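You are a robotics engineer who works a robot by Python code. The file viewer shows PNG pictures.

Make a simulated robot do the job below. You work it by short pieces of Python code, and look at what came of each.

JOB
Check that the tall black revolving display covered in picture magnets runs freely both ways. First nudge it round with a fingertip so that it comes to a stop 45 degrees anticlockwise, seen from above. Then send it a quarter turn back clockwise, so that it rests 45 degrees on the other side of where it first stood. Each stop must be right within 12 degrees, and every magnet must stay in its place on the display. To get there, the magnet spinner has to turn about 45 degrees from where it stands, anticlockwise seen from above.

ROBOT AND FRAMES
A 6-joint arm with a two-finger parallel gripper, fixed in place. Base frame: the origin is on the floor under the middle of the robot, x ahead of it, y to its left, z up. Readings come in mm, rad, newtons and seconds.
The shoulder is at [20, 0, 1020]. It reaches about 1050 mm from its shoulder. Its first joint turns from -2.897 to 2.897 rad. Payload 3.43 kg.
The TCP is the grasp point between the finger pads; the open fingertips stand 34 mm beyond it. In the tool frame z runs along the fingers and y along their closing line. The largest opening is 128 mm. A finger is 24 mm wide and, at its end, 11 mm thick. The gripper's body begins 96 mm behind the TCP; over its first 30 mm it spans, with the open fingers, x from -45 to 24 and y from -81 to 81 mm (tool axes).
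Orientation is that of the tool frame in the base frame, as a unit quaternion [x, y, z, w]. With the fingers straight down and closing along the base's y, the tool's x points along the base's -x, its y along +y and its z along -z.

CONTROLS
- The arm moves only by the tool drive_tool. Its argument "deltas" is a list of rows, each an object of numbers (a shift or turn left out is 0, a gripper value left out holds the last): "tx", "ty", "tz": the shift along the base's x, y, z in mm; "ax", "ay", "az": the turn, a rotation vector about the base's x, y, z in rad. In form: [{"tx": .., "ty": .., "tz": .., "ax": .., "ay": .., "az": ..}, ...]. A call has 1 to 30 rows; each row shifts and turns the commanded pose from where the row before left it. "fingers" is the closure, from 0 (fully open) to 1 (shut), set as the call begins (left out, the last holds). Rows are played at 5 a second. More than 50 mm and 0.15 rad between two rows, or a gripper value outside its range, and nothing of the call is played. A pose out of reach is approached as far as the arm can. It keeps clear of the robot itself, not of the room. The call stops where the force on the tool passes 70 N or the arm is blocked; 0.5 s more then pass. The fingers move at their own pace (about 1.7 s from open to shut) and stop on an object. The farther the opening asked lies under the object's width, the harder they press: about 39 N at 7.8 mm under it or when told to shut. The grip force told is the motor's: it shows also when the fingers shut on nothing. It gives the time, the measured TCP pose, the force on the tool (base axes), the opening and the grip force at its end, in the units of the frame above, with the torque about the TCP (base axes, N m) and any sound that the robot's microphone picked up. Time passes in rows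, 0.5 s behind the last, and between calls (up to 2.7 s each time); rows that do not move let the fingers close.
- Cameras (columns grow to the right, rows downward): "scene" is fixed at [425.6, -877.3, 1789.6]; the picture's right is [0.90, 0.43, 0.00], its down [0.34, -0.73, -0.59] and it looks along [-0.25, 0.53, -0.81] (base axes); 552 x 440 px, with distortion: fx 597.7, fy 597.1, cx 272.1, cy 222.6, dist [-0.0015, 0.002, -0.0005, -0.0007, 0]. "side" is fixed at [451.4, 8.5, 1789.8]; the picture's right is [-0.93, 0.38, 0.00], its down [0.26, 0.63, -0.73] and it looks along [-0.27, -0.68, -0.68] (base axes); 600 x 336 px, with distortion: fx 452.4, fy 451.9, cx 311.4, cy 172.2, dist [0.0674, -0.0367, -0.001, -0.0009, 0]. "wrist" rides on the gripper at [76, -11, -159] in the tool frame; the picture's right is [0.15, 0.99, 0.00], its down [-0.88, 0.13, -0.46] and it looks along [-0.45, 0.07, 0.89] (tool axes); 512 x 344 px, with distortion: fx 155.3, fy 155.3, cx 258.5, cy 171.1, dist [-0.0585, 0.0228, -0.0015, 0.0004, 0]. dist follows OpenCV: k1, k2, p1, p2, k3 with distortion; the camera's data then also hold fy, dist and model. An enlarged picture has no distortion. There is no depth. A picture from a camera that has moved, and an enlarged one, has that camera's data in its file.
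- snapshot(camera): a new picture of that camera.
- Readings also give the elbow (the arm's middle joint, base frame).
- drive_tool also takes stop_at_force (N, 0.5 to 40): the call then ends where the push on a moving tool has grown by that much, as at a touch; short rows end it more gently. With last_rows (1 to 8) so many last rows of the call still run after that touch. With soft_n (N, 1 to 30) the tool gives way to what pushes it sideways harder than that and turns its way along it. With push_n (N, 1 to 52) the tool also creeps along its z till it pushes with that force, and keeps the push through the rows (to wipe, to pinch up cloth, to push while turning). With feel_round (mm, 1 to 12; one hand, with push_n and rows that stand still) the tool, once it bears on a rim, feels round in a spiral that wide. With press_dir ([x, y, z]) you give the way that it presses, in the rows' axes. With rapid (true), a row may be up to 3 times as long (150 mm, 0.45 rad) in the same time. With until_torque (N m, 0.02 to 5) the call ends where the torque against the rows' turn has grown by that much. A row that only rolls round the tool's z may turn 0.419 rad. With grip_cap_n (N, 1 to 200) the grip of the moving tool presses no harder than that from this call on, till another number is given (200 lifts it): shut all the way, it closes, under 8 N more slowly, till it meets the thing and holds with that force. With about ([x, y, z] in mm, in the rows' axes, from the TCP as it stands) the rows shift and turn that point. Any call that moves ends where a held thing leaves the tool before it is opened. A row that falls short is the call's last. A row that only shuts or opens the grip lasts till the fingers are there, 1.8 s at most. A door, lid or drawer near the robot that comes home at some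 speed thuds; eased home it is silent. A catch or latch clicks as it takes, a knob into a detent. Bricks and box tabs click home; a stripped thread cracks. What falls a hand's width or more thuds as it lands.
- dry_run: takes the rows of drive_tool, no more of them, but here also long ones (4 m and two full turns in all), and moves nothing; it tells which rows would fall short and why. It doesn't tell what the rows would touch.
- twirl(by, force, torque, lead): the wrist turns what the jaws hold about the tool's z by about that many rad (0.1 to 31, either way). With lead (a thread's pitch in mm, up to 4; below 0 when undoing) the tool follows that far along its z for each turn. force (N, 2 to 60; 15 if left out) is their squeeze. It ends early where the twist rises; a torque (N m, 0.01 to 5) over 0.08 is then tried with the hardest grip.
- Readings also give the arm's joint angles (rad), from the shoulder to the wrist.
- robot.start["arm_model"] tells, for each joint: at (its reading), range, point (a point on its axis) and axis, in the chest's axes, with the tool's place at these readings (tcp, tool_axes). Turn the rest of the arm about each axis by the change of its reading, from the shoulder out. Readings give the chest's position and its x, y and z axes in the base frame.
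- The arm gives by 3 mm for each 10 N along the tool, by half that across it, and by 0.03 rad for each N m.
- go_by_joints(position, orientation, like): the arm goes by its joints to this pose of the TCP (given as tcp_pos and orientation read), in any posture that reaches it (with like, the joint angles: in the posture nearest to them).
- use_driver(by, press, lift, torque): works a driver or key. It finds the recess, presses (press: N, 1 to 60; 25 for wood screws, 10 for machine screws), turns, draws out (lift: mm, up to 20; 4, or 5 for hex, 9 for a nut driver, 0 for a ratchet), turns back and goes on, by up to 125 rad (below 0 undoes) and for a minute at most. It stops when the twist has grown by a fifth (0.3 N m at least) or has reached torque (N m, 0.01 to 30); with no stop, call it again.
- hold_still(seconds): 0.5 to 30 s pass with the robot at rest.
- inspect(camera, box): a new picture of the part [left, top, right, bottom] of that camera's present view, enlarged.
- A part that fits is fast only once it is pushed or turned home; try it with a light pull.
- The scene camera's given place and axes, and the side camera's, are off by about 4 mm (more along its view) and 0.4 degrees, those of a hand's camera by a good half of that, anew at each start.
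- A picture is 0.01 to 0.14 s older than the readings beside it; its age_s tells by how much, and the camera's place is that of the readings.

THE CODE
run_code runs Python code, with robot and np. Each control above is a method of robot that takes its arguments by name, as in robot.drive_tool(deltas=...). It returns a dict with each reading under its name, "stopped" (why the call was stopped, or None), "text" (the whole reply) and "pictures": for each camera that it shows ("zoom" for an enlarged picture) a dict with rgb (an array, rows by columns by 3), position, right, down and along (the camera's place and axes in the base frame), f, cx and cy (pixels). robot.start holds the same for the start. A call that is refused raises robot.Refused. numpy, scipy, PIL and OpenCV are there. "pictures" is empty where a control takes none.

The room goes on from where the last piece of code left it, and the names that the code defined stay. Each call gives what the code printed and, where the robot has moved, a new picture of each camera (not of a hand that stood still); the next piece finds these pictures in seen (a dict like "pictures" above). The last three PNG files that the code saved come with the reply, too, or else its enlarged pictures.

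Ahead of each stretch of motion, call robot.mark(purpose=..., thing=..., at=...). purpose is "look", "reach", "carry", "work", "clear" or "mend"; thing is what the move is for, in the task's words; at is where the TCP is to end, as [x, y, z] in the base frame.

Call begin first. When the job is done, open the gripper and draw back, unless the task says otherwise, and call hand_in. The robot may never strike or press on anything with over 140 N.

Request:
begin()

```text
The code runs in /workdir/runs/start0.
t: 0.0
tcp_pos: [93.3, -453.0, 1208.8]
orientation: [0.0, 1.0, 0.0, 0.001]
wrist_force: [-1.0, -0.2, -0.3]
torque: [-0.01, 0.02, -0.02]
grip_width: 128.0
gripper_force: 0.0
joint angles: [1.412, 0.045, 0.0, 1.511, 0.0, 1.583, -1.412]
elbow: [29.3, -54.8, 1416.1]
chest position: [-0.0, -1.6, 1019.1]
chest axes: [[1.0, 0.0002, -0.0001], [-0.0002, 1.0, 0.0], [0.0001, 0.0, 1.0]]
at 0 s; pictures: scene, wrist, side
```

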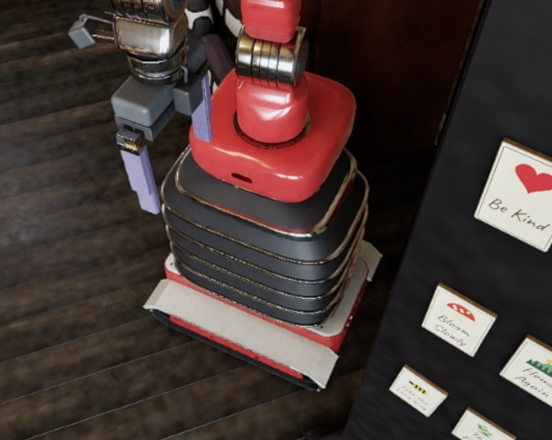

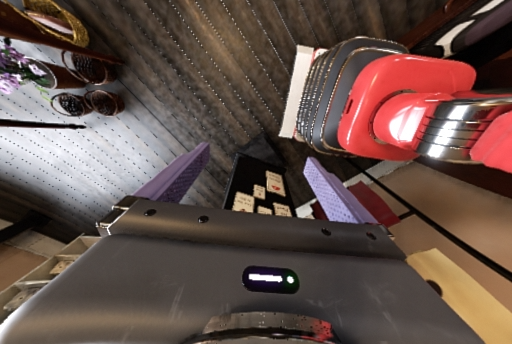

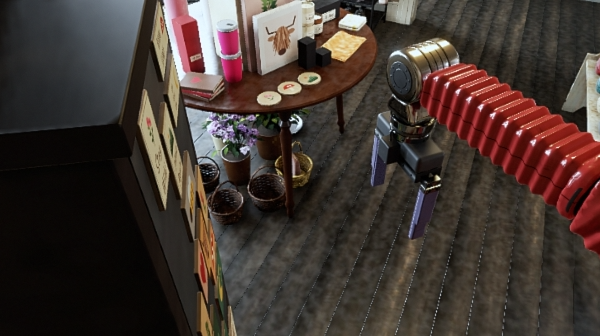

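```python
from PIL import Image
import json
s=robot.start
for k,v in s.items():
    if k!='pictures': print(k, v)
for k,p in s['pictures'].items():
    print(k,{a:(b if a!='rgb' else b.shape) for a,b in p.items()})
    im=Image.fromarray(p['rgb']); 
    a=(255*(p['rgb']/255.)**0.55).astype(np.uint8)
    Image.fromarray(a).resize((im.width*2,im.height*2),Image.LANCZOS).save(f'{k}0.png')
```

```text
stopped None
text t: 0.0
tcp_pos: [93.3, -453.0, 1208.8]
orientation: [0.0, 1.0, 0.0, 0.001]
wrist_force: [-1.0, -0.2, -0.3]
torque: [-0.01, 0.02, -0.02]
grip_width: 128.0
gripper_force: 0.0
joint angles: [1.412, 0.045, 0.0, 1.511, 0.0, 1.583, -1.412]
elbow: [29.3, -54.8, 1416.1]
chest position: [-0.0, -1.6, 1019.1]
chest axes: [[1.0, 0.0002, -0.0001], [-0.0002, 1.0, 0.0], [0.0001, 0.0, 1.0]]
t 0.0
tcp_pos [93.3, -453.0, 1208.8]
orientation [0.0, 1.0, 0.0, 0.001]
wrist_force [-1.0, -0.2, -0.3]
torque [-0.01, 0.02, -0.02]
grip_width 128.0
gripper_force 0.0
joint angles [1.412, 0.045, 0.0, 1.511, 0.0, 1.583, -1.412]
elbow [29.3, -54.8, 1416.1]
chest position [-0.0, -1.6, 1019.1]
chest axes [[1.0, 0.0002, -0.0001], [-0.0002, 1.0, 0.0], [0.0001, 0.0, 1.0]]
arm_model {'at': [1.41232, 0.04555, 0.0, 1.5118, 0.00017, 1.58336, -1.41232], 'range': [[-2.86234, 2.86234], [-1.46608, 2.05949], [0.0, 0.0], [0.03491, 2.56563], [-2.86234, 2.86234], [-2.00713, 2.00713], [-3.00197, 3.00197]], 'point': [[19.9, 0.0, -173.5], [19.9, 0.0, 1.5], [20.8, -5.3, 120.9], [29.1, -57.4, 397.6], [49.3, -183.7, 439.4], [92.4, -453.4, 443.1], [92.4, -453.4, 373.1]], 'axis': [[0.0001, 0.0, -1.0], [0.9875, 0.1578, 0.0001], [0.0, 0.0, 0.0], [0.9875, 0.1578, 0.0001], [0.1578, -0.9874, 0.0135], [0.9875, 0.1578, 0.0002], [0.0004, -0.0009, -1.0]], 'slides': [False, False, False, False, False, False, False], 'tcp': [92.5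, -453.6, 192.1], 'tool_axes': [[-1.0, 0.0, -0.0004], [0.0, 1.0, -0.0009], [0.0004, -0.0009, -1.0]]}
scene {'position': array([ 425.6, -877.3, 1789.6]), 'right': array([0.9048, 0.4258, 0.    ]), 'down': array([ 0.3447, -0.7325, -0.587 ]), 'along': array([-0.2499,  0.5311, -0.8096]), 'f': 597.7, 'cx': 272.1, 'cy': 222.6, 'fy': 597.1, 'dist': array([-0.0015,  0.002 , -0.0005, -0.0007,  0.    ]), 'model': 'radial', 'age_s': 0.026, 'rgb': (440, 552, 3)}
wrist {'position': array([  16.7, -463.3, 1368.4]), 'right': array([-0.146 ,  0.9893, -0.001 ]), 'down': array([0.8803, 0.1304, 0.4561]), 'along': array([ 0.4514,  0.0657, -0.8899]), 'f': 155.3, 'cx': 258.5, 'cy': 171.1, 'fy': 155.3, 'dist': array([-0.0585,  0.0228, -0.0015,  0.0004,  0.    ]), 'model': 'radial', 'age_s': 0.033, 'rgb': (344, 512, 3)}
side {'position': array([ 451.4,    8.5, 1789.8]), 'right': array([-0.9269,  0.3752,  0.    ]), 'down': array([ 0.2555,  0.6314, -0.7322]), 'along': array([-0.2747, -0.6787, -0.6811]), 'f': 452.4, 'cx': 311.4, 'cy': 172.2, 'fy': 451.9, 'dist': array([ 0.0674, -0.0367, -0.001 , -0.0009,  0.    ]), 'model': 'radial', 'age_s': 0.051, 'rgb': (336, 600, 3)}
at 0 s; pictures: scene0.png, wrist0.png, side0.png
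```

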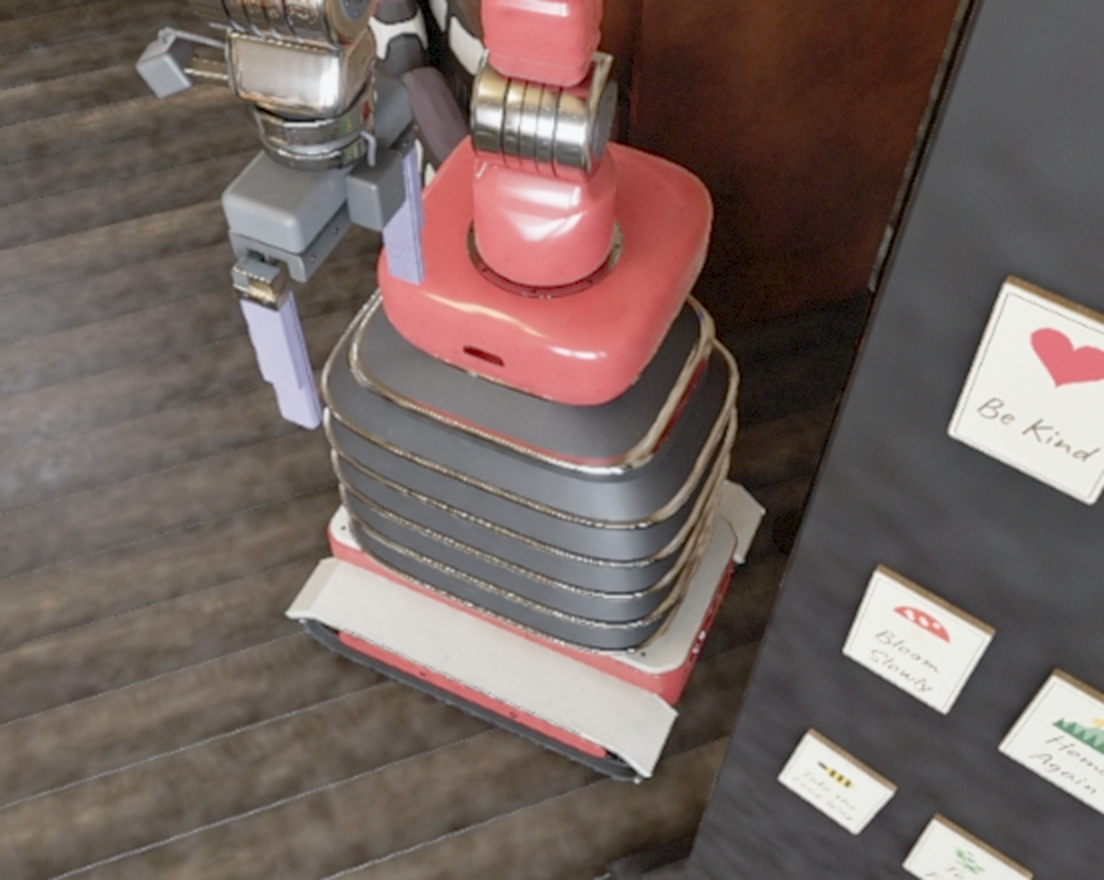

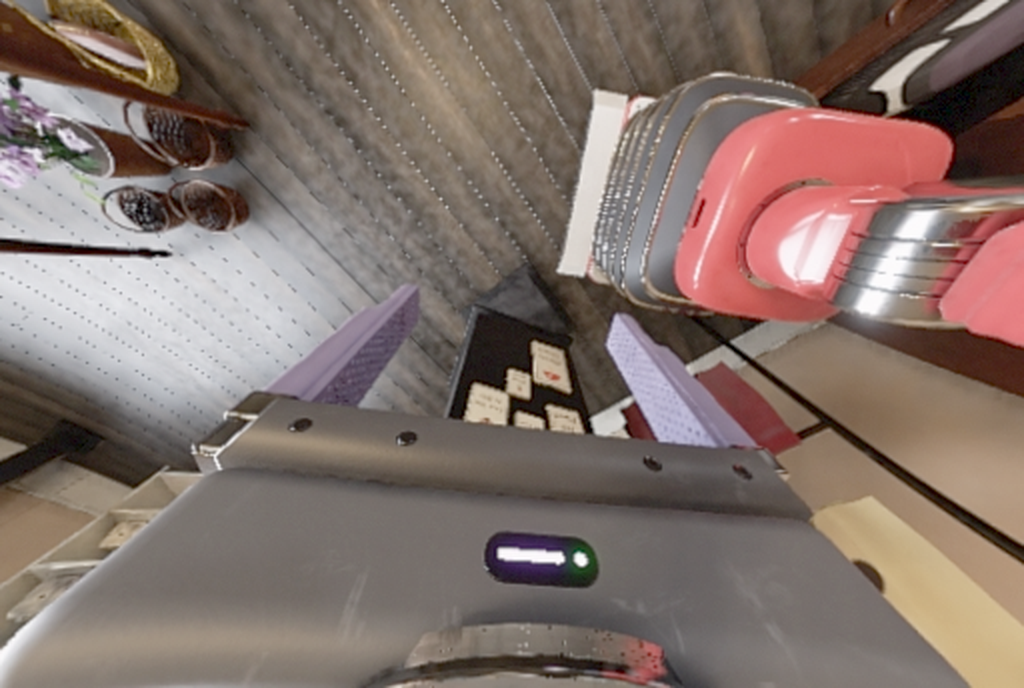

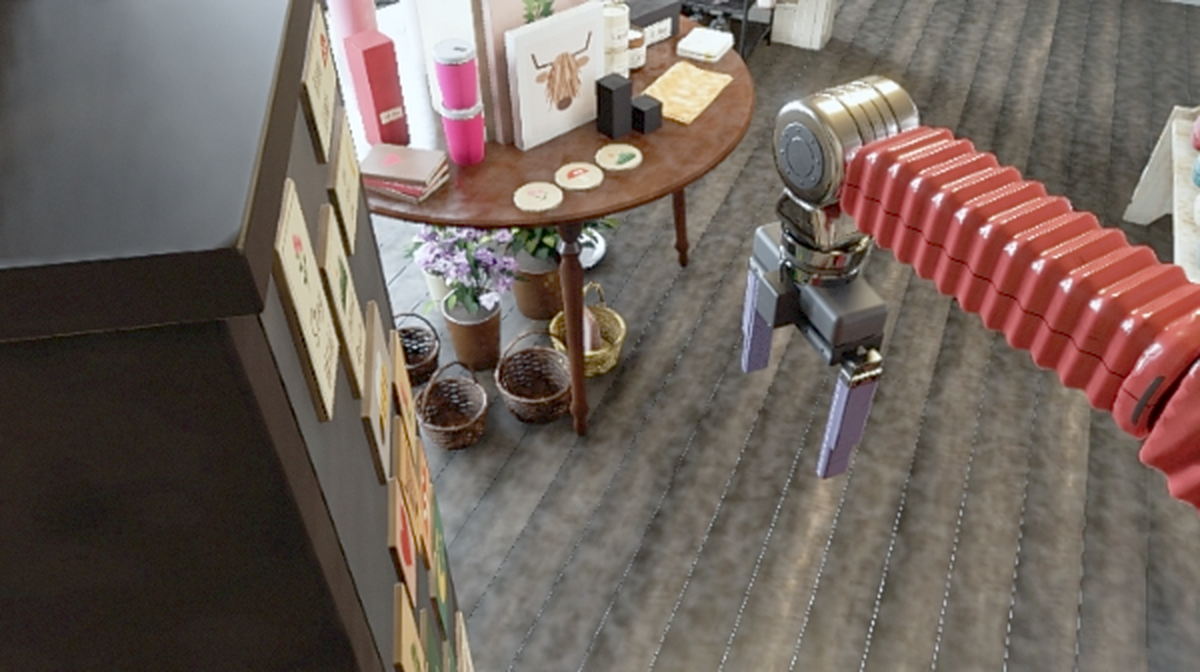

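```python
def gam(a,g=0.5): return (255*(a/255.)**g).astype(np.uint8)
Z={}
def zoom(cam,box,name,g=0.5):
    r=robot.inspect(camera=cam,box=box)
    p=r['pictures']['zoom']; Z[name]=p
    print(name,{a:(b if a!='rgb' else b.shape) for a,b in p.items()})
    Image.fromarray(gam(p['rgb'],g)).save(name+'.png')
    return p
zoom('wrist',[200,120,320,230],'w1')
zoom('side',[0,0,300,336],'s1')
zoom('scene',[276,0,552,440],'c1')
```

```text
w1 {'position': array([  16.7, -463.3, 1368.4]), 'right': array([-0.146 ,  0.9893, -0.001 ]), 'down': array([0.8803, 0.1304, 0.4561]), 'along': array([ 0.4514,  0.0657, -0.8899]), 'f': 480.5, 'cx': 251.2, 'cy': 159.7, 'age_s': 0.033, 'rgb': (346, 512, 3)}
s1 {'position': array([ 451.4,    8.5, 1789.8]), 'right': array([-0.9269,  0.3752,  0.    ]), 'down': array([ 0.2555,  0.6314, -0.7322]), 'along': array([-0.2747, -0.6787, -0.6811]), 'f': 450.2, 'cx': 308.0, 'cy': 169.8, 'age_s': 0.051, 'rgb': (332, 600, 3)}
c1 {'position': array([ 425.6, -877.3, 1789.6]), 'right': array([0.9048, 0.4258, 0.    ]), 'down': array([ 0.3447, -0.7325, -0.587 ]), 'along': array([-0.2499,  0.5311, -0.8096]), 'f': 600.5, 'cx': 268.6, 'cy': 223.8, 'age_s': 0.026, 'rgb': (443, 552, 3)}
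at 0 s; pictures: w1.png, s1.png, c1.png
```

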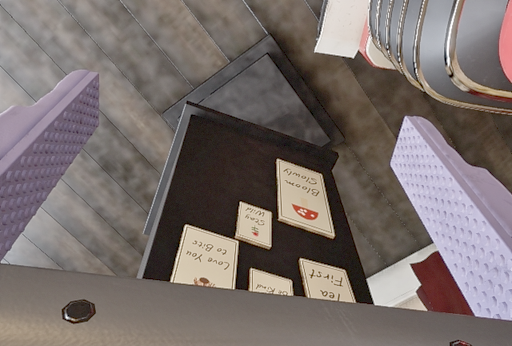

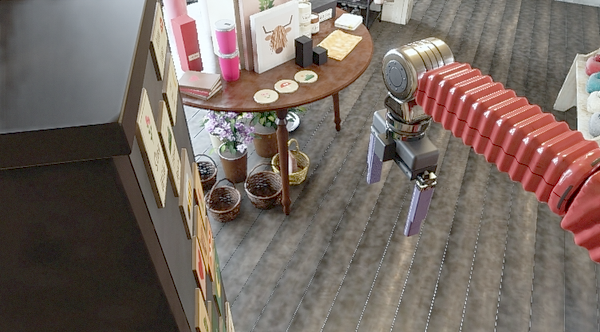

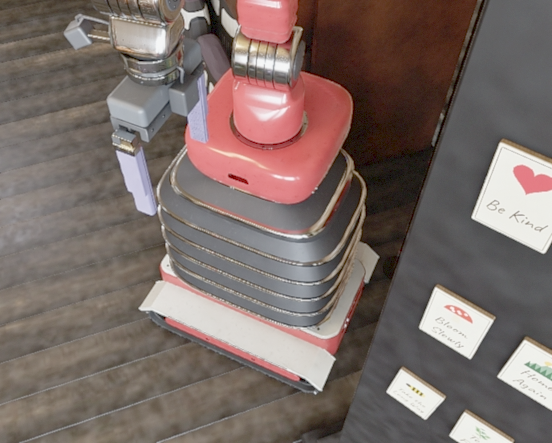

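```python
zoom('wrist',[210,122,306,186],'w2',0.45)
zoom('side',[0,80,240,214],'s2',0.45)
zoom('side',[40,202,280,336],'s3',0.45)
for n in ['w2','s2','s3']:
    im=Image.open(n+'.png'); im.resize((im.width*2,im.height*2),Image.LANCZOS).save(n+'.png')
```

```text
w2 {'position': array([  16.7, -463.3, 1368.4]), 'right': array([-0.146 ,  0.9893, -0.001 ]), 'down': array([0.8803, 0.1304, 0.4561]), 'along': array([ 0.4514,  0.0657, -0.8899]), 'f': 819.8, 'cx': 258.7, 'cy': 263.8, 'age_s': 0.033, 'rgb': (346, 512, 3)}
s2 {'position': array([ 451.4,    8.5, 1789.8]), 'right': array([-0.9269,  0.3752,  0.    ]), 'down': array([ 0.2555,  0.6314, -0.7322]), 'along': array([-0.2747, -0.6787, -0.6811]), 'f': 1124.4, 'cx': 765.9, 'cy': 228.1, 'age_s': 0.051, 'rgb': (332, 600, 3)}
s3 {'position': array([ 451.4,    8.5, 1789.8]), 'right': array([-0.9269,  0.3752,  0.    ]), 'down': array([ 0.2555,  0.6314, -0.7322]), 'along': array([-0.2747, -0.6787, -0.6811]), 'f': 1125.9, 'cx': 669.5, 'cy': -73.3, 'age_s': 0.051, 'rgb': (332, 600, 3)}
at 0 s; pictures: w2.png, s2.png, s3.png
```

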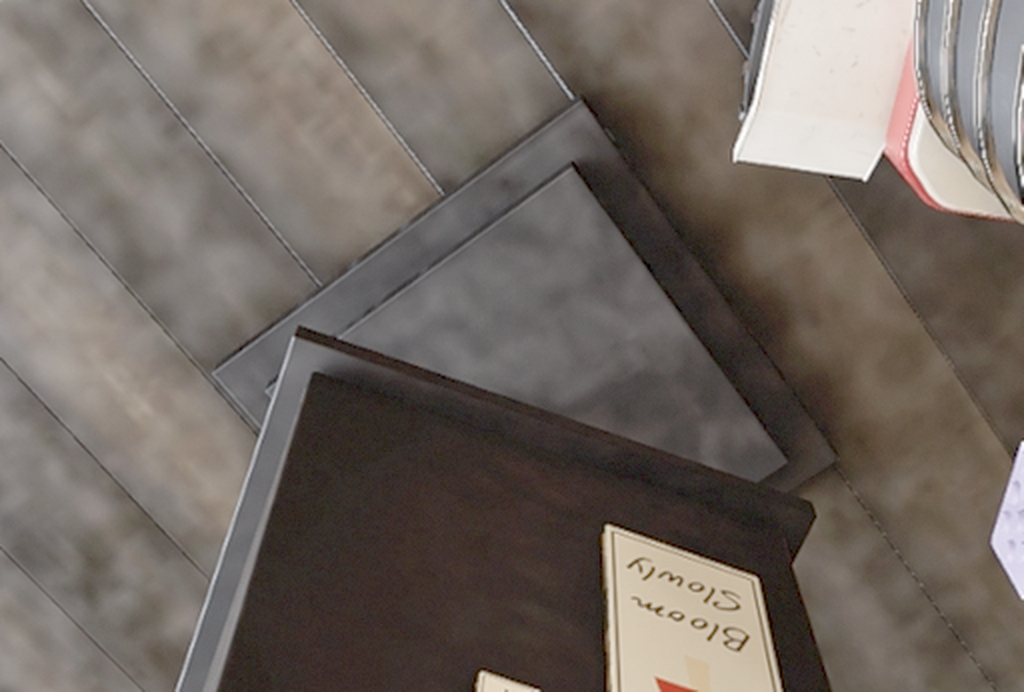

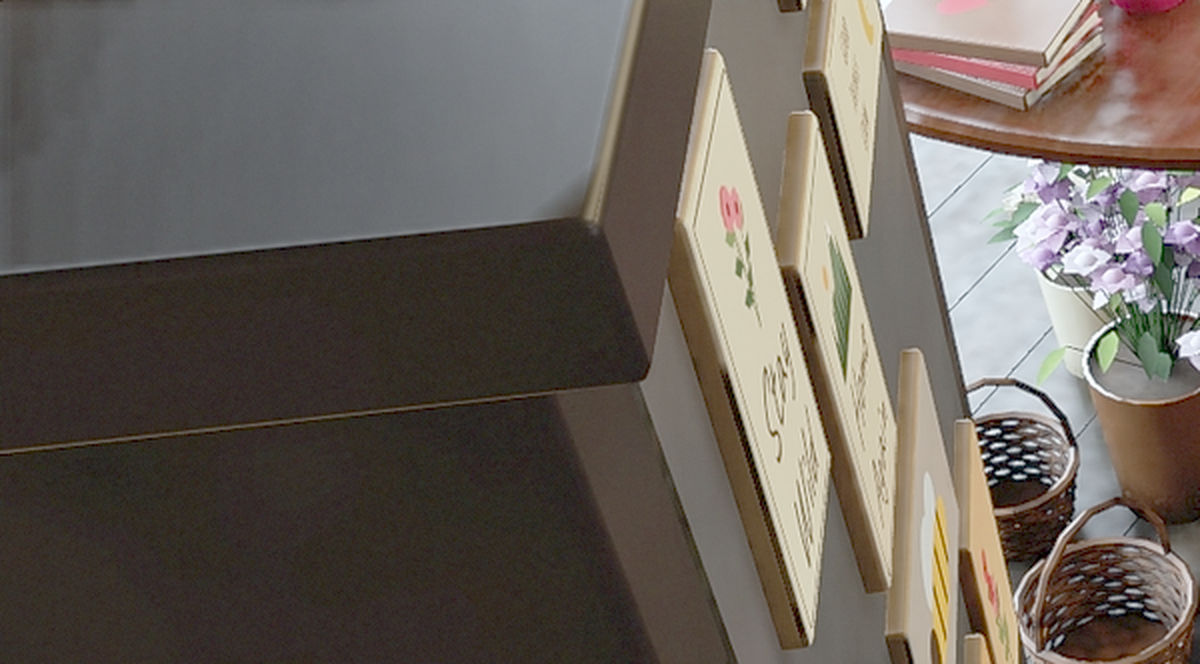

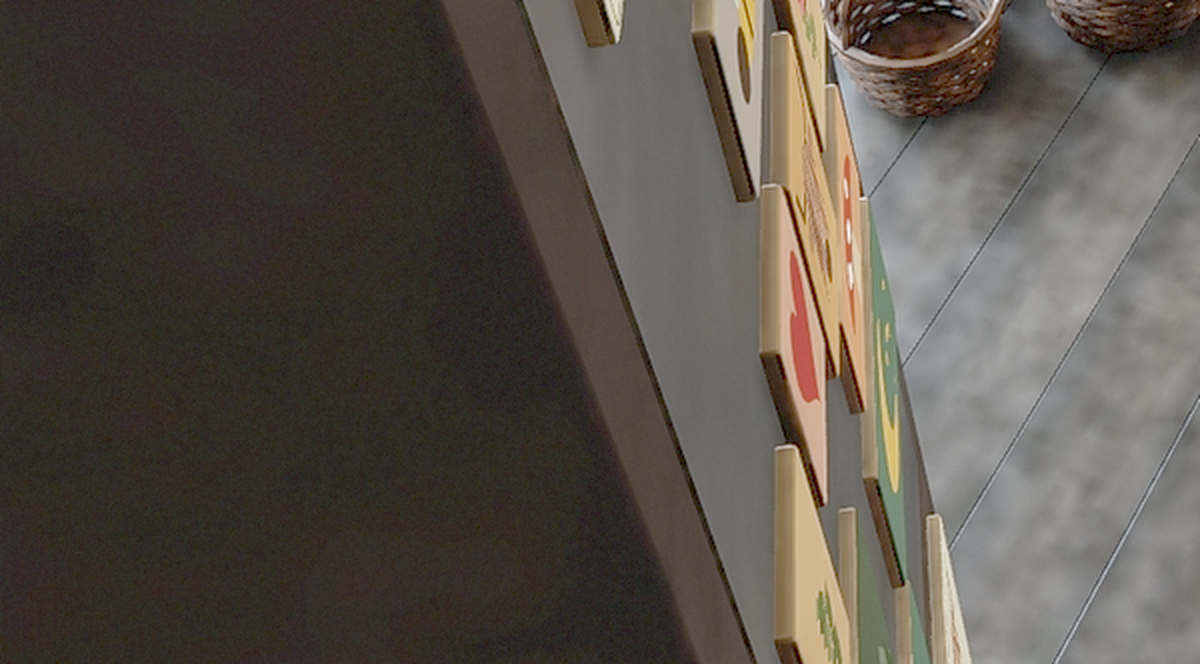

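```python
import cv2
np.set_printoptions(precision=3,suppress=True)
def ray(p,u,v):
    if 'dist' in p:
        K=np.array([[p['f'],0,p['cx']],[0,p['fy'],p['cy']],[0,0,1]])
        x,y=cv2.undistortPoints(np.array([[[u,v]]],float),K,np.array(p['dist']))[0,0]
    else:
        x=(u-p['cx'])/p['f']; y=(v-p['cy'])/p['f']
    d=np.array(p['along'])+x*np.array(p['right'])+y*np.array(p['down'])
    return np.array(p['position'],float),d/np.linalg.norm(d)
def atz(p,u,v,z):
    o,d=ray(p,u,v); return o+d*(z-o[2])/d[2]
def proj(p,P):
    P=np.atleast_2d(P)-p['position']
    c=np.stack([P@p['right'],P@p['down'],P@p['along']],1)
    if 'dist' in p:
        K=np.array([[p['f'],0,p['cx']],[0,p['fy'],p['cy']],[0,0,1]])
        return cv2.projectPoints(c,np.zeros(3),np.zeros(3),K,np.array(p['dist']))[0][:,0]
    return np.stack([p['cx']+p['f']*c[:,0]/c[:,2],p['cy']+p['f']*c[:,1]/c[:,2]],1)
h=lambda a:(a+0.5)/2-0.5
p=Z['w2']
for z in (0,20,40):
    P=[atz(p,h(u),h(v),z) for u,v in [(583,98),(214,372),(836,458)]]
    print(z,P,np.linalg.norm(P[0]-P[1]),np.linalg.norm(P[0]-P[2]),(P[1]+P[2])/2)
for z in (30,60,90):
    P=[atz(p,h(u),h(v),z) for u,v in [(574,165),(266,390),(789,466)]]
    print(z,P,np.linalg.norm(P[0]-P[1]),np.linalg.norm(P[0]-P[2]),(P[1]+P[2])/2)
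for z in (100,200,300,400,500):
    P=[atz(p,h(u),h(v),z) for u,v in [(298,326),(812,503),(314,373)]]
    d=P[1]-P[0]
    print(z,P,np.linalg.norm(d),np.degrees(np.arctan2(d[1],d[0])))
def az(p,u,v):
    o,d=ray(p,u,v); return np.degrees(np.arctan2(d[1],d[0]))
print('wrist edges',[az(p,h(u),h(v)) for u,v in [(314,373),(220,690),(177,690),(295,335),(793,565),(836,690)]])
p=Z['s3']
print('side edges',[az(p,h(u),h(v)) for u,v in [(441,0),(697,660),(520,0),(750,660),(905,370),(932,510)]])
p=Z['s2']
print('side edges',[az(p,h(u),h(v)) for u,v in [(555,395),(660,660),(638,385),(733,660),(890,50),(968,410)]])
for z in (1500,1550,1600,1650):
    P=[atz(p,h(u),h(v),z) for u,v in [(0,452),(648,378),(712,0)]]
    d=P[0]-P[1]; e=P[2]-P[1]
    print(z,P,np.degrees(np.arctan2(d[1],d[0])),np.degrees(np.arctan2(e[1],e[0])))
p=robot.start['pictures']['scene']
print('scene edges',[az(p,h(u),h(v)) for u,v in [(975,0),(873,295),(688,870)]])
```

```text
0 [array([ 307.683, -367.373,    0.   ]), array([ 595.436, -654.058,    0.   ]), array([596.555, -84.1  ,   0.   ])] 406.1898046304134 404.58736288700504 [ 595.996 -369.079    0.   ]
20 [array([ 303.43 , -368.775,   20.   ]), array([ 586.977, -651.27 ,   20.   ]), array([588.08 , -89.642,  20.   ])] 400.253093074868 398.67407199418113 [ 587.529 -370.456   20.   ]
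40 [array([ 299.177, -370.177,   40.   ]), array([ 578.519, -648.482,   40.   ]), array([579.605, -95.184,  40.   ])] 394.31638151932276 392.7607811013573 [ 579.062 -371.833   40.   ]
30 [array([ 356.326, -367.848,   30.   ]), array([ 593.041, -603.569,   30.   ]), array([ 597.761, -132.385,   30.   ])] 334.06296151232647 337.2447165598929 [ 595.401 -367.977   30.   ]
60 [array([ 348.713, -369.988,   60.   ]), array([ 580.123, -600.425,   60.   ]), array([ 584.737, -139.802,   60.   ])] 326.5749991353316 329.6854357045456 [ 582.43  -370.113   60.   ]
90 [array([ 341.101, -372.127,   90.   ]), array([ 567.204, -597.28 ,   90.   ]), array([ 571.712, -147.219,   90.   ])] 319.0870367583369 322.1261548491983 [ 569.458 -372.25    90.   ]
100 [array([ 502.714, -574.664,  100.   ]), array([ 598.873, -122.315,  100.   ]), array([ 541.891, -558.016,  100.   ])] 462.4562503074881 77.99881139705005
200 [array([ 464.397, -565.884,  200.   ]), array([ 552.975, -149.199,  200.   ]), array([ 500.485, -550.548,  200.   ])] 425.99643870960983 77.99881139705005
300 [array([ 426.08 , -557.104,  300.   ]), array([ 507.077, -176.082,  300.   ]), array([ 459.08 , -543.081,  300.   ])] 389.53662711173155 77.99881139705005
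400 [array([ 387.762, -548.324,  400.   ]), array([ 461.178, -202.965,  400.   ]), array([ 417.674, -535.614,  400.   ])] 353.07681551385326 77.99881139705005
500 [array([ 349.445, -539.544,  500.   ]), array([ 415.28 , -229.848,  500.   ]), array([ 376.268, -528.146,  500.   ])] 316.6170039159749 77.99881139705005
wrist edges [np.float64(-10.22312174380854), np.float64(-10.154570240265226), np.float64(-12.600066778073598), np.float64(-12.894848072175249), np.float64(27.709412983354902), np.float64(27.942164944342895)]
side edges [np.float64(-81.92471131187763), np.float64(-81.74223873051217), np.float64(-84.15925462417545), np.float64(-83.84407225671147), np.float64(-93.51893802279946), np.float64(-93.3078197212625)]
side edges [np.float64(-81.97560946325869), np.float64(-81.99108060981582), np.float64(-84.22532165193198), np.float64(-84.11272256667213), np.float64(-93.57088437296126), np.float64(-93.45233851456803)]
1500 [array([ 603.361, -390.515, 1500.   ]), array([ 487.143, -366.568, 1500.   ]), array([ 457.67 , -505.231, 1500.   ])] -11.643031684870907 -101.99984037492864
1550 [array([ 577.143, -321.672, 1550.   ]), array([ 480.976, -301.857, 1550.   ]), array([ 456.588, -416.596, 1550.   ])] -11.643031684870879 -101.99984037492861
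1600 [array([ 550.924, -252.829, 1600.   ]), array([ 474.81 , -237.145, 1600.   ]), array([ 455.506, -327.96 , 1600.   ])] -11.643031684870861 -101.99984037492861
1650 [array([ 524.706, -183.986, 1650.   ]), array([ 468.643, -172.434, 1650.   ]), array([ 454.425, -239.325, 1650.   ])] -11.643031684870888 -101.99984037492862
scene edges [np.float64(93.14069533073196), np.float64(93.4585816824234), np.float64(93.32462997587002)]
at 0 s; pictures: none, as the robot has not moved
```

```python
zoom('wrist',[200,145,290,205],'w3',0.4)
zoom('wrist',[240,150,330,210],'w4',0.4)
zoom('scene',[270,330,408,440],'c2',0.4)
for n in ['w3','w4','c2']:
    im=Image.open(n+'.png'); im.resize((im.width*2,im.height*2),Image.LANCZOS).save(n+'.png')
```

```text
w3 {'position': array([  16.7, -463.3, 1368.4]), 'right': array([-0.146,  0.989, -0.001]), 'down': array([0.88 , 0.13 , 0.456]), 'along': array([ 0.451,  0.066, -0.89 ]), 'f': 875.3, 'cx': 333.5, 'cy': 150.1, 'age_s': 0.033, 'rgb': (346, 512, 3)}
w4 {'position': array([  16.7, -463.3, 1368.4]), 'right': array([-0.146,  0.989, -0.001]), 'down': array([0.88 , 0.13 , 0.456]), 'along': array([ 0.451,  0.066, -0.89 ]), 'f': 871.2, 'cx': 104.5, 'cy': 121.3, 'age_s': 0.033, 'rgb': (346, 512, 3)}
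c2 {'position': array([ 425.6, -877.3, 1789.6]), 'right': array([0.905, 0.426, 0.   ]), 'down': array([ 0.345, -0.733, -0.587]), 'along': array([-0.25 ,  0.531, -0.81 ]), 'f': 2388.6, 'cx': 8.1, 'cy': -428.9, 'age_s': 0.026, 'rgb': (443, 552, 3)}
at 0 s; pictures: w3.png, w4.png, c2.png
```

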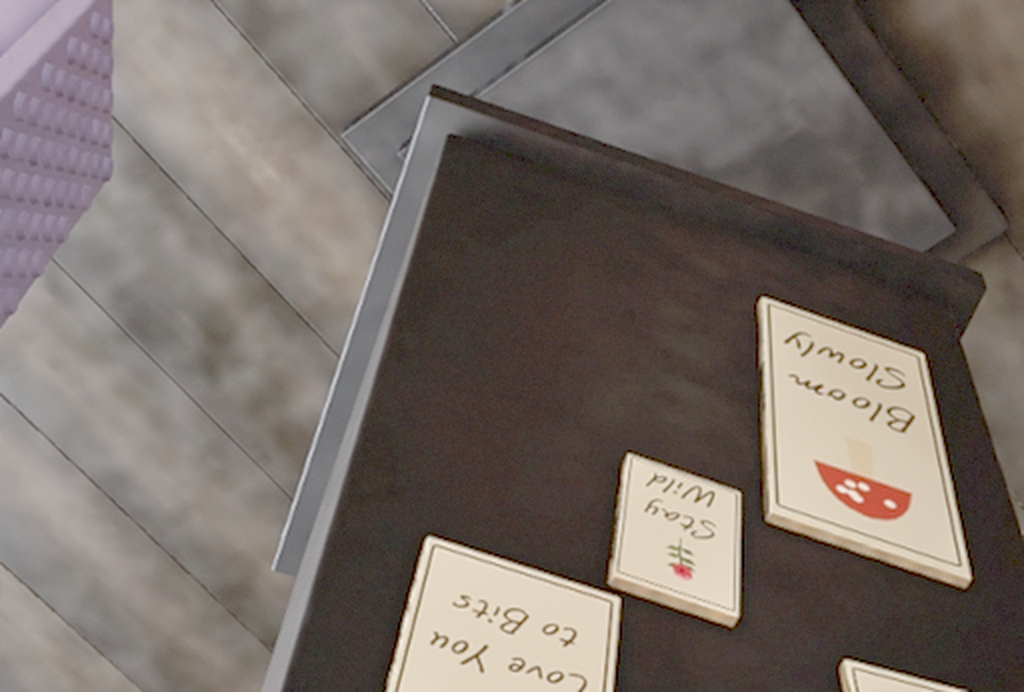

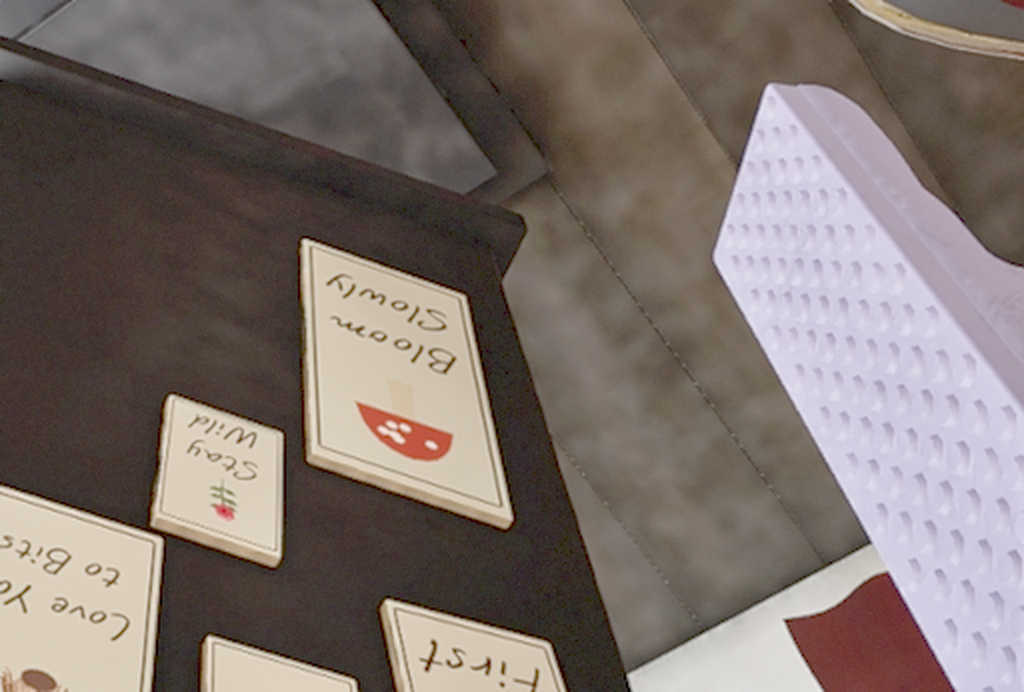

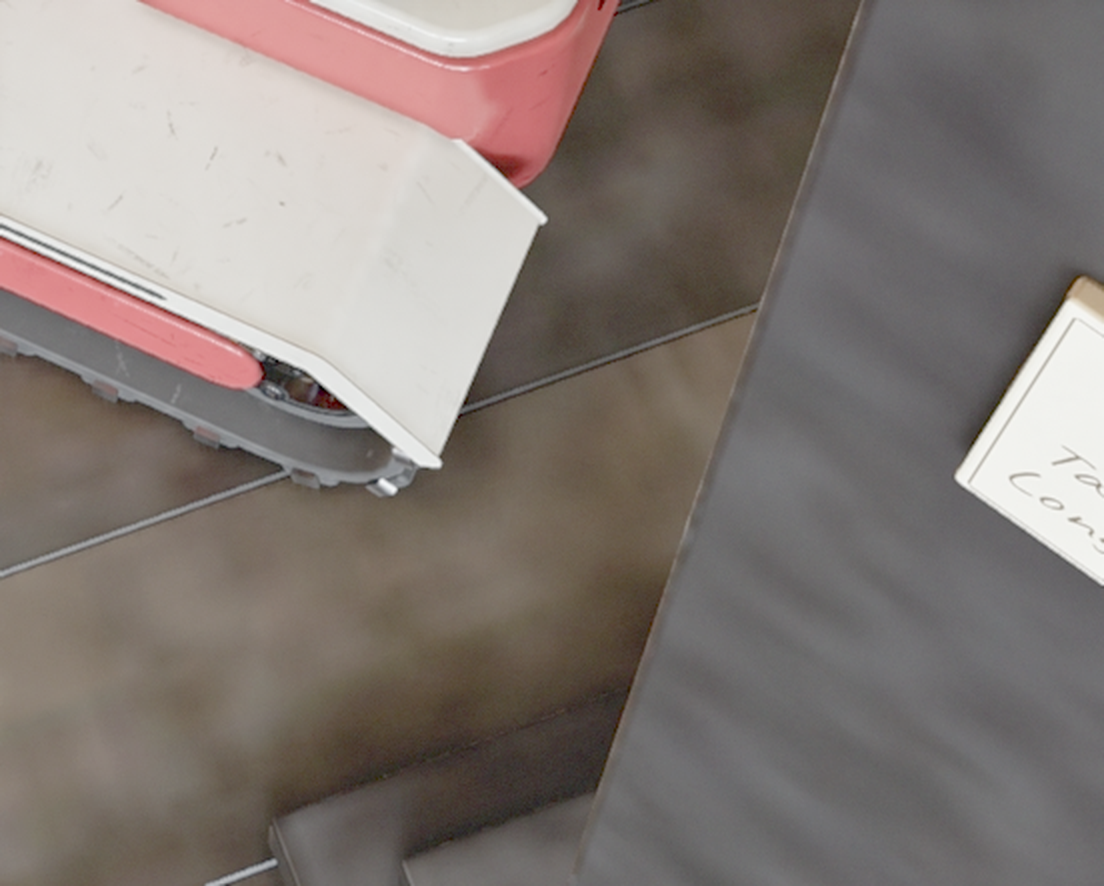

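```python
def tri(rs):
    A=np.zeros((3,3));b=np.zeros(3)
    for o,d in rs:
        M=np.eye(3)-np.outer(d,d);A+=M;b+=M@o
    X=np.linalg.solve(A,b)
    return X,[np.linalg.norm(np.cross(X-o,d)) for o,d in rs]
print('foot corner',tri([ray(Z['w2'],h(583),h(100)),ray(Z['c2'],h(275),h(822))]))
print('inner corner',tri([ray(Z['w2'],h(574),h(166)),ray(Z['c2'],h(405),h(862))]))
p=Z['w3']
for z in (300,320,340,360,380):
    P=[atz(p,h(u),h(v),z) for u,v in [(431,96),(272,569),(985,286),(448,135)]]
    print(z,P,np.linalg.norm(P[0]-P[1]),np.linalg.norm(P[0]-P[2]),(P[1]+P[2])/2)
print([az(p,h(u),h(v)) for u,v in [(448,135),(285,690),(262,690),(296,575),(962,342),(1020,500)]])
```

```text
foot corner (array([ 292.147, -374.146,   73.161]), [np.float64(2.384161372993403), np.float64(2.384161372993572)])
inner corner (array([ 339.792, -373.781,   93.493]), [np.float64(1.9068633614888129), np.float64(1.9068633614888857)])
300 [array([ 433.808, -557.553,  300.   ]), array([ 823.829, -642.919,  300.   ]), array([ 515.729, -171.635,  300.   ]), array([ 459.182, -544.25 ,  300.   ])] 399.2537702225005 394.5167716395936 [ 669.779 -407.277  300.   ]
320 [array([ 426.   , -555.789,  320.   ]), array([ 808.72 , -639.557,  320.   ]), array([ 506.387, -177.095,  320.   ]), array([ 450.899, -542.734,  320.   ])] 391.77990705847014 387.13158310272377 [ 657.553 -408.326  320.   ]
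340 [array([ 418.192, -554.024,  340.   ]), array([ 793.611, -636.194,  340.   ]), array([ 497.046, -182.555,  340.   ]), array([ 442.616, -541.219,  340.   ])] 384.30604389443977 379.74639456585373 [ 645.328 -409.375  340.   ]
360 [array([ 410.384, -552.26 ,  360.   ]), array([ 778.502, -632.832,  360.   ]), array([ 487.704, -188.015,  360.   ]), array([ 434.333, -539.704,  360.   ])] 376.83218073040956 372.36120602898376 [ 633.103 -410.423  360.   ]
380 [array([ 402.576, -550.495,  380.   ]), array([ 763.392, -629.47 ,  380.   ]), array([ 478.362, -193.475,  380.   ]), array([ 426.05 , -538.188,  380.   ])] 369.3583175663791 364.97601749211384 [ 620.877 -411.472  380.   ]
[np.float64(-10.3673154340377), np.float64(-10.140941864574657), np.float64(-11.169240294710416), np.float64(-11.28743496412083), np.float64(27.720629971355844), np.float64(28.177693494876575)]
at 0 s; pictures: none, as the robot has not moved
```

```python
C=np.array([597.,-413.]); TH0=np.radians(-12); HW=160.
def UV(th): return np.array([np.cos(th),np.sin(th),0]),np.array([-np.sin(th),np.cos(th),0])
def W(u,v,z,th=None,c=None):
    th=TH0 if th is None else th; c=C if c is None else c
    U,V=UV(th); u,v,z=np.broadcast_arrays(np.array(u,float),np.array(v,float),np.array(z,float))
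    return np.array([c[0],c[1],0])+u[...,None]*U+v[...,None]*V+z[...,None]*np.array([0,0,1.])
tiles=[]
for b in ([110,0,260,84],[110,70,260,154],[120,140,270,224],[130,200,280,284],[140,252,290,336]):
    tiles.append(robot.inspect(camera='side',box=b)['pictures']['zoom'])
def rect(ps,u,vs,zs,th=None,c=None):
    vv,zz=np.meshgrid(vs,zs); P=W(u,vv,zz,th,c).reshape(-1,3)
    out=np.zeros(vv.shape+(3,),np.uint8)
    for p in ps:
        q=proj(p,P).reshape(vv.shape+(2,)).astype(np.float32)
        front=((P-p['position'])@p['along']>0).reshape(vv.shape)
        m=front&(q[...,0]>0)&(q[...,0]<p['rgb'].shape[1]-1)&(q[...,1]>0)&(q[...,1]<p['rgb'].shape[0]-1)
        o=cv2.remap(p['rgb'],q[...,0],q[...,1],cv2.INTER_CUBIC); out[m]=o[m]
    return out
def show(img,vs,zs,name,g=0.55):
    a=np.ascontiguousarray(gam(img,g))
    for z in range(400,1800,50):
        if zs.min()<=z<=zs.max():
            r=int(np.argmin(abs(zs-z))); cv2.line(a,(0,r),(12,r),(0,255,255),1); cv2.putText(a,str(z),(14,r+4),0,0.4,(0,255,255),1)
    for v in range(-200,201,40):
        if vs.min()<=v<=vs.max():
            c_=int(np.argmin(abs(vs-v))); cv2.line(a,(c_,0),(c_,a.shape[0] if abs(v)==160 else 10),(0,255,0),1); cv2.putText(a,str(v),(c_-12,22),0,0.35,(0,255,0),1)
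    Image.fromarray(a).save(name)
vs=np.arange(220,-260,-1.); zs=np.arange(1650,750,-1.)
show(rect(tiles,-166,vs,zs),vs,zs,'map.png')
Image.fromarray(gam(np.vstack([t['rgb'] for t in tiles[1:]]),0.6)).save('tiles.png')
```

```text
at 0 s; pictures: map.png, tiles.png
```

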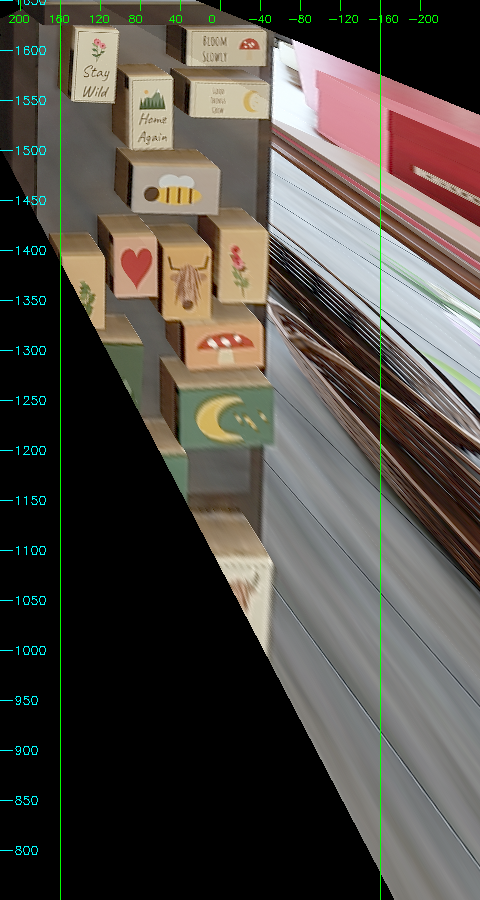

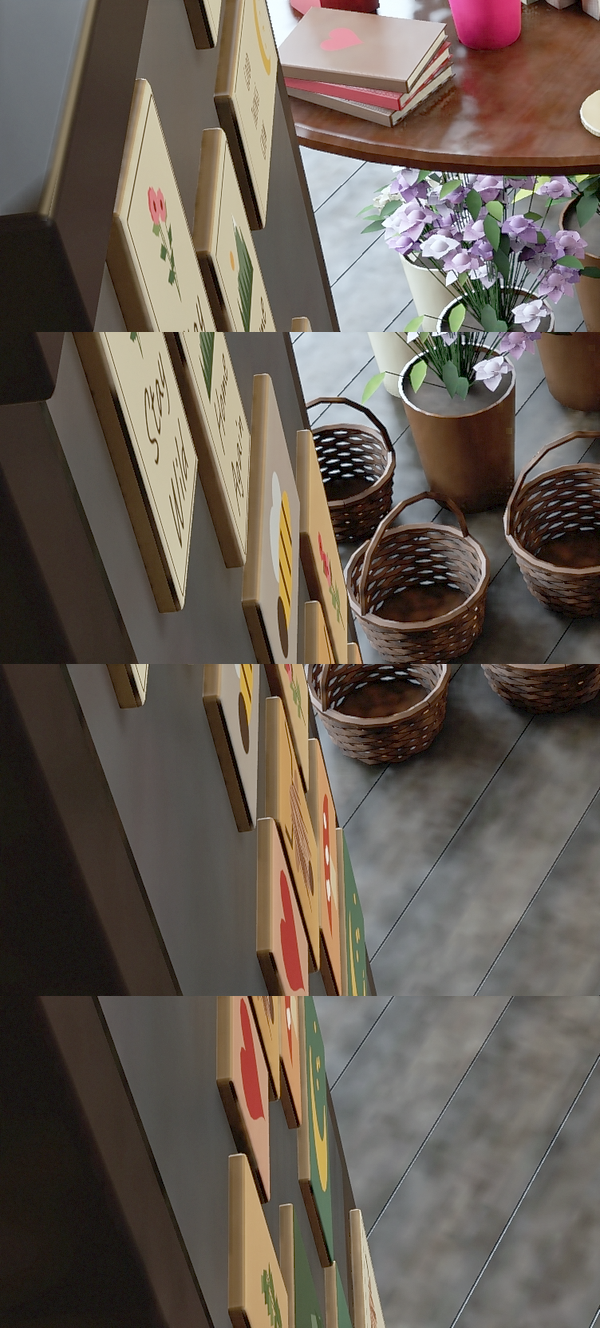

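```python
from scipy.spatial.transform import Rotation as R, Slerp
from scipy.optimize import least_squares
C=np.array([606.,-413.])
AM=robot.start['arm_model']; CH=np.array(robot.start['chest position'])
def fk(q):
    Rm=np.eye(3); t=np.zeros(3); pts=[]
    for i in range(7):
        a=np.array(AM['axis'][i]); pt=np.array(AM['point'][i]); pts.append(Rm@pt+t+CH)
        if np.linalg.norm(a)<.5: continue
        Ri=R.from_rotvec(a/np.linalg.norm(a)*(q[i]-AM['at'][i])).as_matrix()
        t=Rm@(pt-Ri@pt)+t; Rm=Rm@Ri
    return Rm@np.array(AM['tcp'])+t+CH, Rm@np.array(AM['tool_axes']).T, pts
def ik(P,Rt,q0):
    idx=[0,1,3,4,5,6]
    def f(x):
        q=np.zeros(7); q[idx]=x; p,r,_=fk(q)
        return np.r_[p-P,300*R.from_matrix(r@Rt.as_matrix().T).as_rotvec()]
    s=least_squares(f,np.array(q0)[idx]); q=np.zeros(7); q[idx]=s.x
    return q,np.linalg.norm(s.fun)
def ori(yaw,pitch):
    # fingers point along azimuth yaw, pitch degrees below level
    return R.from_euler('z',yaw,degrees=True)*R.from_euler('y',-(90-pitch),degrees=True)*R.from_quat([0,1,0,0])
def tcp_of(tip,Rt): return np.array(tip)-34*Rt.apply([0,0,1])
def rows_from(poses,P0,R0):
    rows=[]
    for P,Rt in poses:
        d=P-P0; a=(Rt*R0.inv()).as_rotvec()
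        rows.append(dict(tx=float(d[0]),ty=float(d[1]),tz=float(d[2]),ax=float(a[0]),ay=float(a[1]),az=float(a[2]))); P0,R0=P,Rt
    return rows
def seg(P0,R0,P1,R1,n):
    s=np.arange(1,n+1)/n; s=s*s*(3-2*s); sl=Slerp([0,1],R.concatenate([R0,R1]))
    return [(P0+(P1-P0)*k,sl(k)) for k in s]
Pc=np.array(robot.start['tcp_pos']); Rc=R.from_quat(robot.start['orientation'])
R1=ori(-10,30); P1=tcp_of(W(-160-90,-112,1060),R1)
ap=seg(Pc,Rc,P1,R1,13)
plan=ap[2::5]
for k in np.linspace(0,1,4):
    Rt=ori(-10+20*k,30); plan.append((tcp_of(W(-166,-115,1035,TH0+np.radians(45*k)),Rt),Rt))
for zb in (1380,):
  for k in np.linspace(0,1,7):
    Rt=ori(15-55*k,30); plan.append((tcp_of(W(-166,115,zb,TH0+np.radians(45-90*k)),Rt),Rt))
q=np.array(AM['at'])
for P,Rt in plan:
    q,e=ik(P,Rt,q); print(P.round(0),q,round(e,1),fk(q)[2][3].round(0))
rows=rows_from(ap,Pc,Rc); print(robot.dry_run(deltas=rows)['text'])
sp=robot.start['pictures']
print('cabinet foot',atz(sp['scene'],360,165,0),atz(sp['scene'],430,145,0))
```

```text
[ 122. -455. 1191.] [ 1.423  0.029  0.     1.587  0.14   1.491 -1.411] 0.0 [  28.  -53. 1418.]
[ 238. -461. 1120.] [ 1.44   0.028  0.     1.908  0.763  1.121 -1.645] 0.0 [  27.  -52. 1418.]
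[ 309. -465. 1077.] [ 1.396  0.12   0.     2.094  1.304  1.004 -2.042] 0.0 [  35.  -88. 1411.]
[ 391. -486. 1052.] [ 1.233  0.244  0.     2.003  1.407  0.871 -2.047] 0.0 [  65. -129. 1398.]
[ 417. -535. 1052.] [ 1.238  0.411  0.     1.755  1.293  0.984 -1.976] 0.0 [  84. -187. 1370.]
[ 454. -575. 1052.] [ 1.216  0.582  0.     1.48   1.2    1.094 -1.89 ] 0.0 [ 108. -238. 1331.]
[ 500. -605. 1052.] [ 1.177  0.763  0.     1.167  1.127  1.211 -1.788] 0.0 [ 137. -282. 1281.]
[ 376. -415. 1397.] [ 1.27   0.164  0.     1.216  1.049  1.632 -1.386] 0.0 [  51. -102. 1407.]
[ 383. -358. 1397.] [ 1.2   -0.061  0.     1.477  1.005  1.42  -1.299] 0.0 [  26.  -16. 1421.]
[ 405. -305. 1397.] [ 1.047 -0.235  0.     1.641  0.903  1.173 -1.107] 0.0 [  -7.   45. 1417.]
[ 439. -260. 1397.] [ 0.796 -0.333  0.     1.721  0.649  0.899 -0.756] 0.0 [ -45.   64. 1410.]
[ 483. -224. 1397.] [ 0.5   -0.328  0.     1.717  0.161  0.715 -0.183] 0.0 [ -59.   42. 1411.]
[ 534. -201. 1397.] [ 0.263 -0.226  0.     1.634 -0.358  0.736  0.41 ] 0.0 [ -29.   12. 1418.]
[ 589. -192. 1397.] [ 0.126 -0.061  0.     1.476 -0.658  0.874  0.772] 0.0 [  36.   -4. 1421.]
every row is in reach
cabinet foot [ 68.979 701.783   0.   ] [290.084 925.823  -0.   ]
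at 0 s; pictures: scene, wrist, side
```

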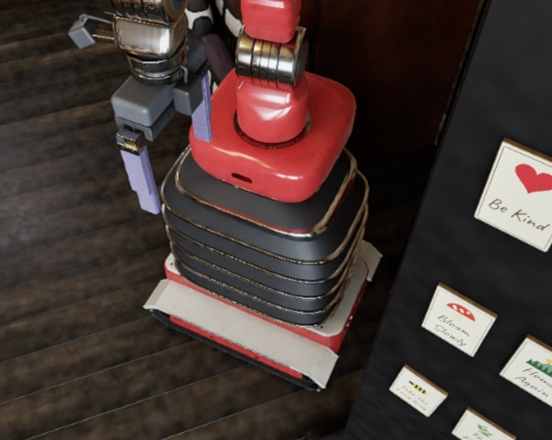

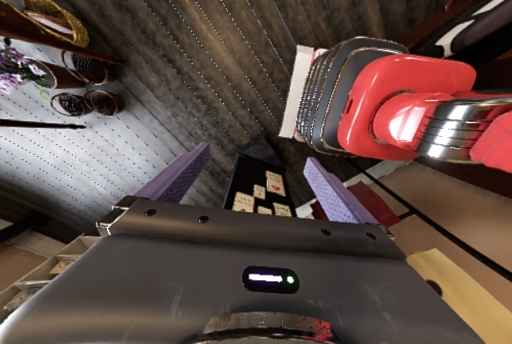

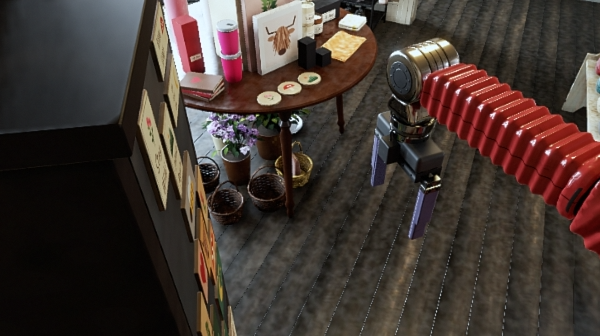

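```python
S0={k:v for k,v in robot.start['pictures'].items()}
robot.mark(purpose='reach',thing='magnet spinner',at=[float(x) for x in P1])
r=robot.drive_tool(deltas=rows,fingers=1.0); print(r['text'])
Pc,Rc=P1,R1
w=r['pictures']['wrist'] if 'wrist' in r['pictures'] else robot.snapshot(camera='wrist')['pictures']['wrist']
W1=w
Image.fromarray(gam(w['rgb'],0.6)).resize((1024,688),Image.LANCZOS).save('w.png')
```

```text
t: 3.8
tcp_pos: [309.0, -465.9, 1081.0]
orientation: [0.074, 0.864, -0.046, 0.496]
wrist_force: [-1.2, 0.3, 0.1]
torque: [0.0, -0.02, 0.01]
grip_width: 0.0
gripper_force: 29.5
joint angles: [1.398, 0.117, 0.0, 2.079, 1.288, 1.009, -2.023]
elbow: [34.0, -85.1, 1411.7]
joints allow a turn about the tool's z of: [4.887, -0.873]
chest position: [-0.0, -1.7, 1019.1]
chest axes: [[1.0, 0.0002, -0.0001], [-0.0002, 1.0, 0.0], [0.0001, 0.0, 1.0]]
at 4 s; pictures: scene, wrist, side, w.png
```

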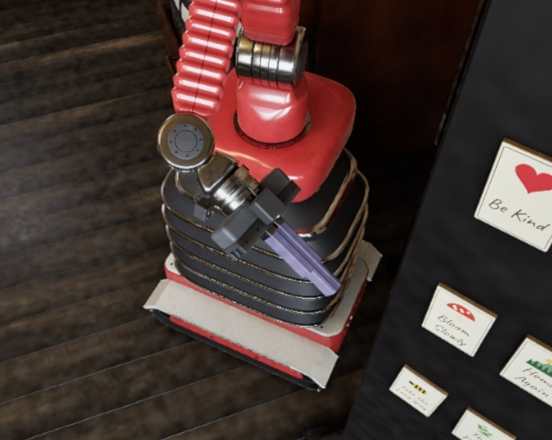

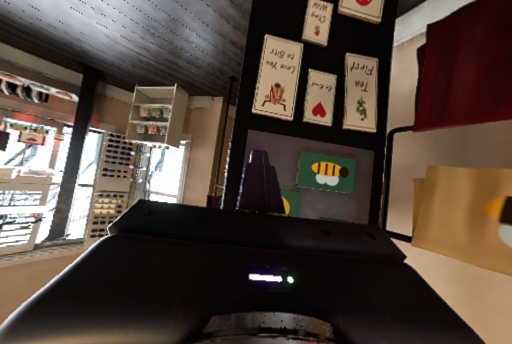

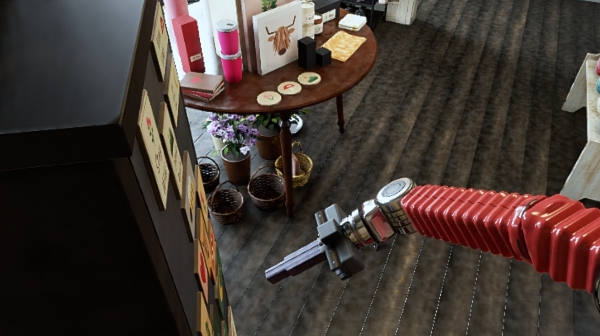

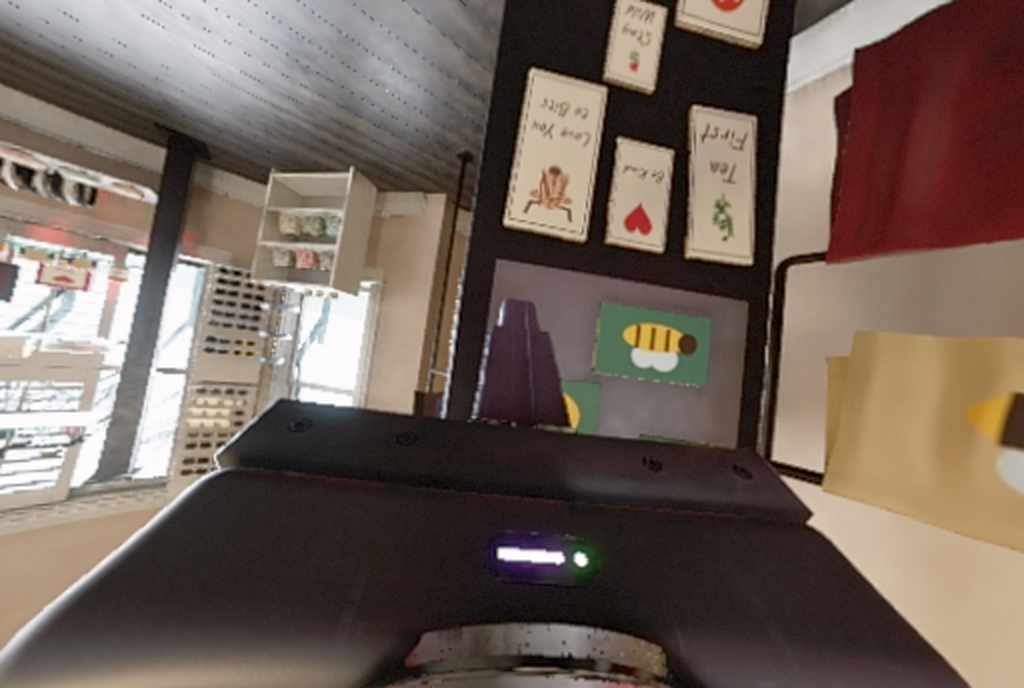

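```python
zoom('wrist',[215,0,405,128],'w5',0.5)
zoom('wrist',[205,110,395,238],'w6',0.5)
for n in ['w5','w6']:
    im=Image.open(n+'.png'); im.resize((im.width*2,im.height*2),Image.LANCZOS).save(n+'.png')
vs=np.arange(220,-220,-.6); zs=np.arange(1230,650,-.6)
show(rect([W1,Z['w5'],Z['w6']],-162,vs,zs),vs,zs,'map.png')
```

```text
w5 {'position': array([ 133.4, -446.8, 1093.8]), 'right': array([ 0.098,  0.987, -0.131]), 'down': array([0.072, 0.124, 0.99 ]), 'along': array([ 0.993, -0.106, -0.059]), 'f': 402.3, 'cx': 117.8, 'cy': 458.0, 'age_s': 0.05, 'rgb': (346, 512, 3)}
w6 {'position': array([ 133.4, -446.8, 1093.8]), 'right': array([ 0.098,  0.987, -0.131]), 'down': array([0.072, 0.124, 0.99 ]), 'along': array([ 0.993, -0.106, -0.059]), 'f': 404.6, 'cx': 142.4, 'cy': 164.0, 'age_s': 0.05, 'rgb': (346, 512, 3)}
at 4 s; pictures: w5.png, w6.png, map.png
```

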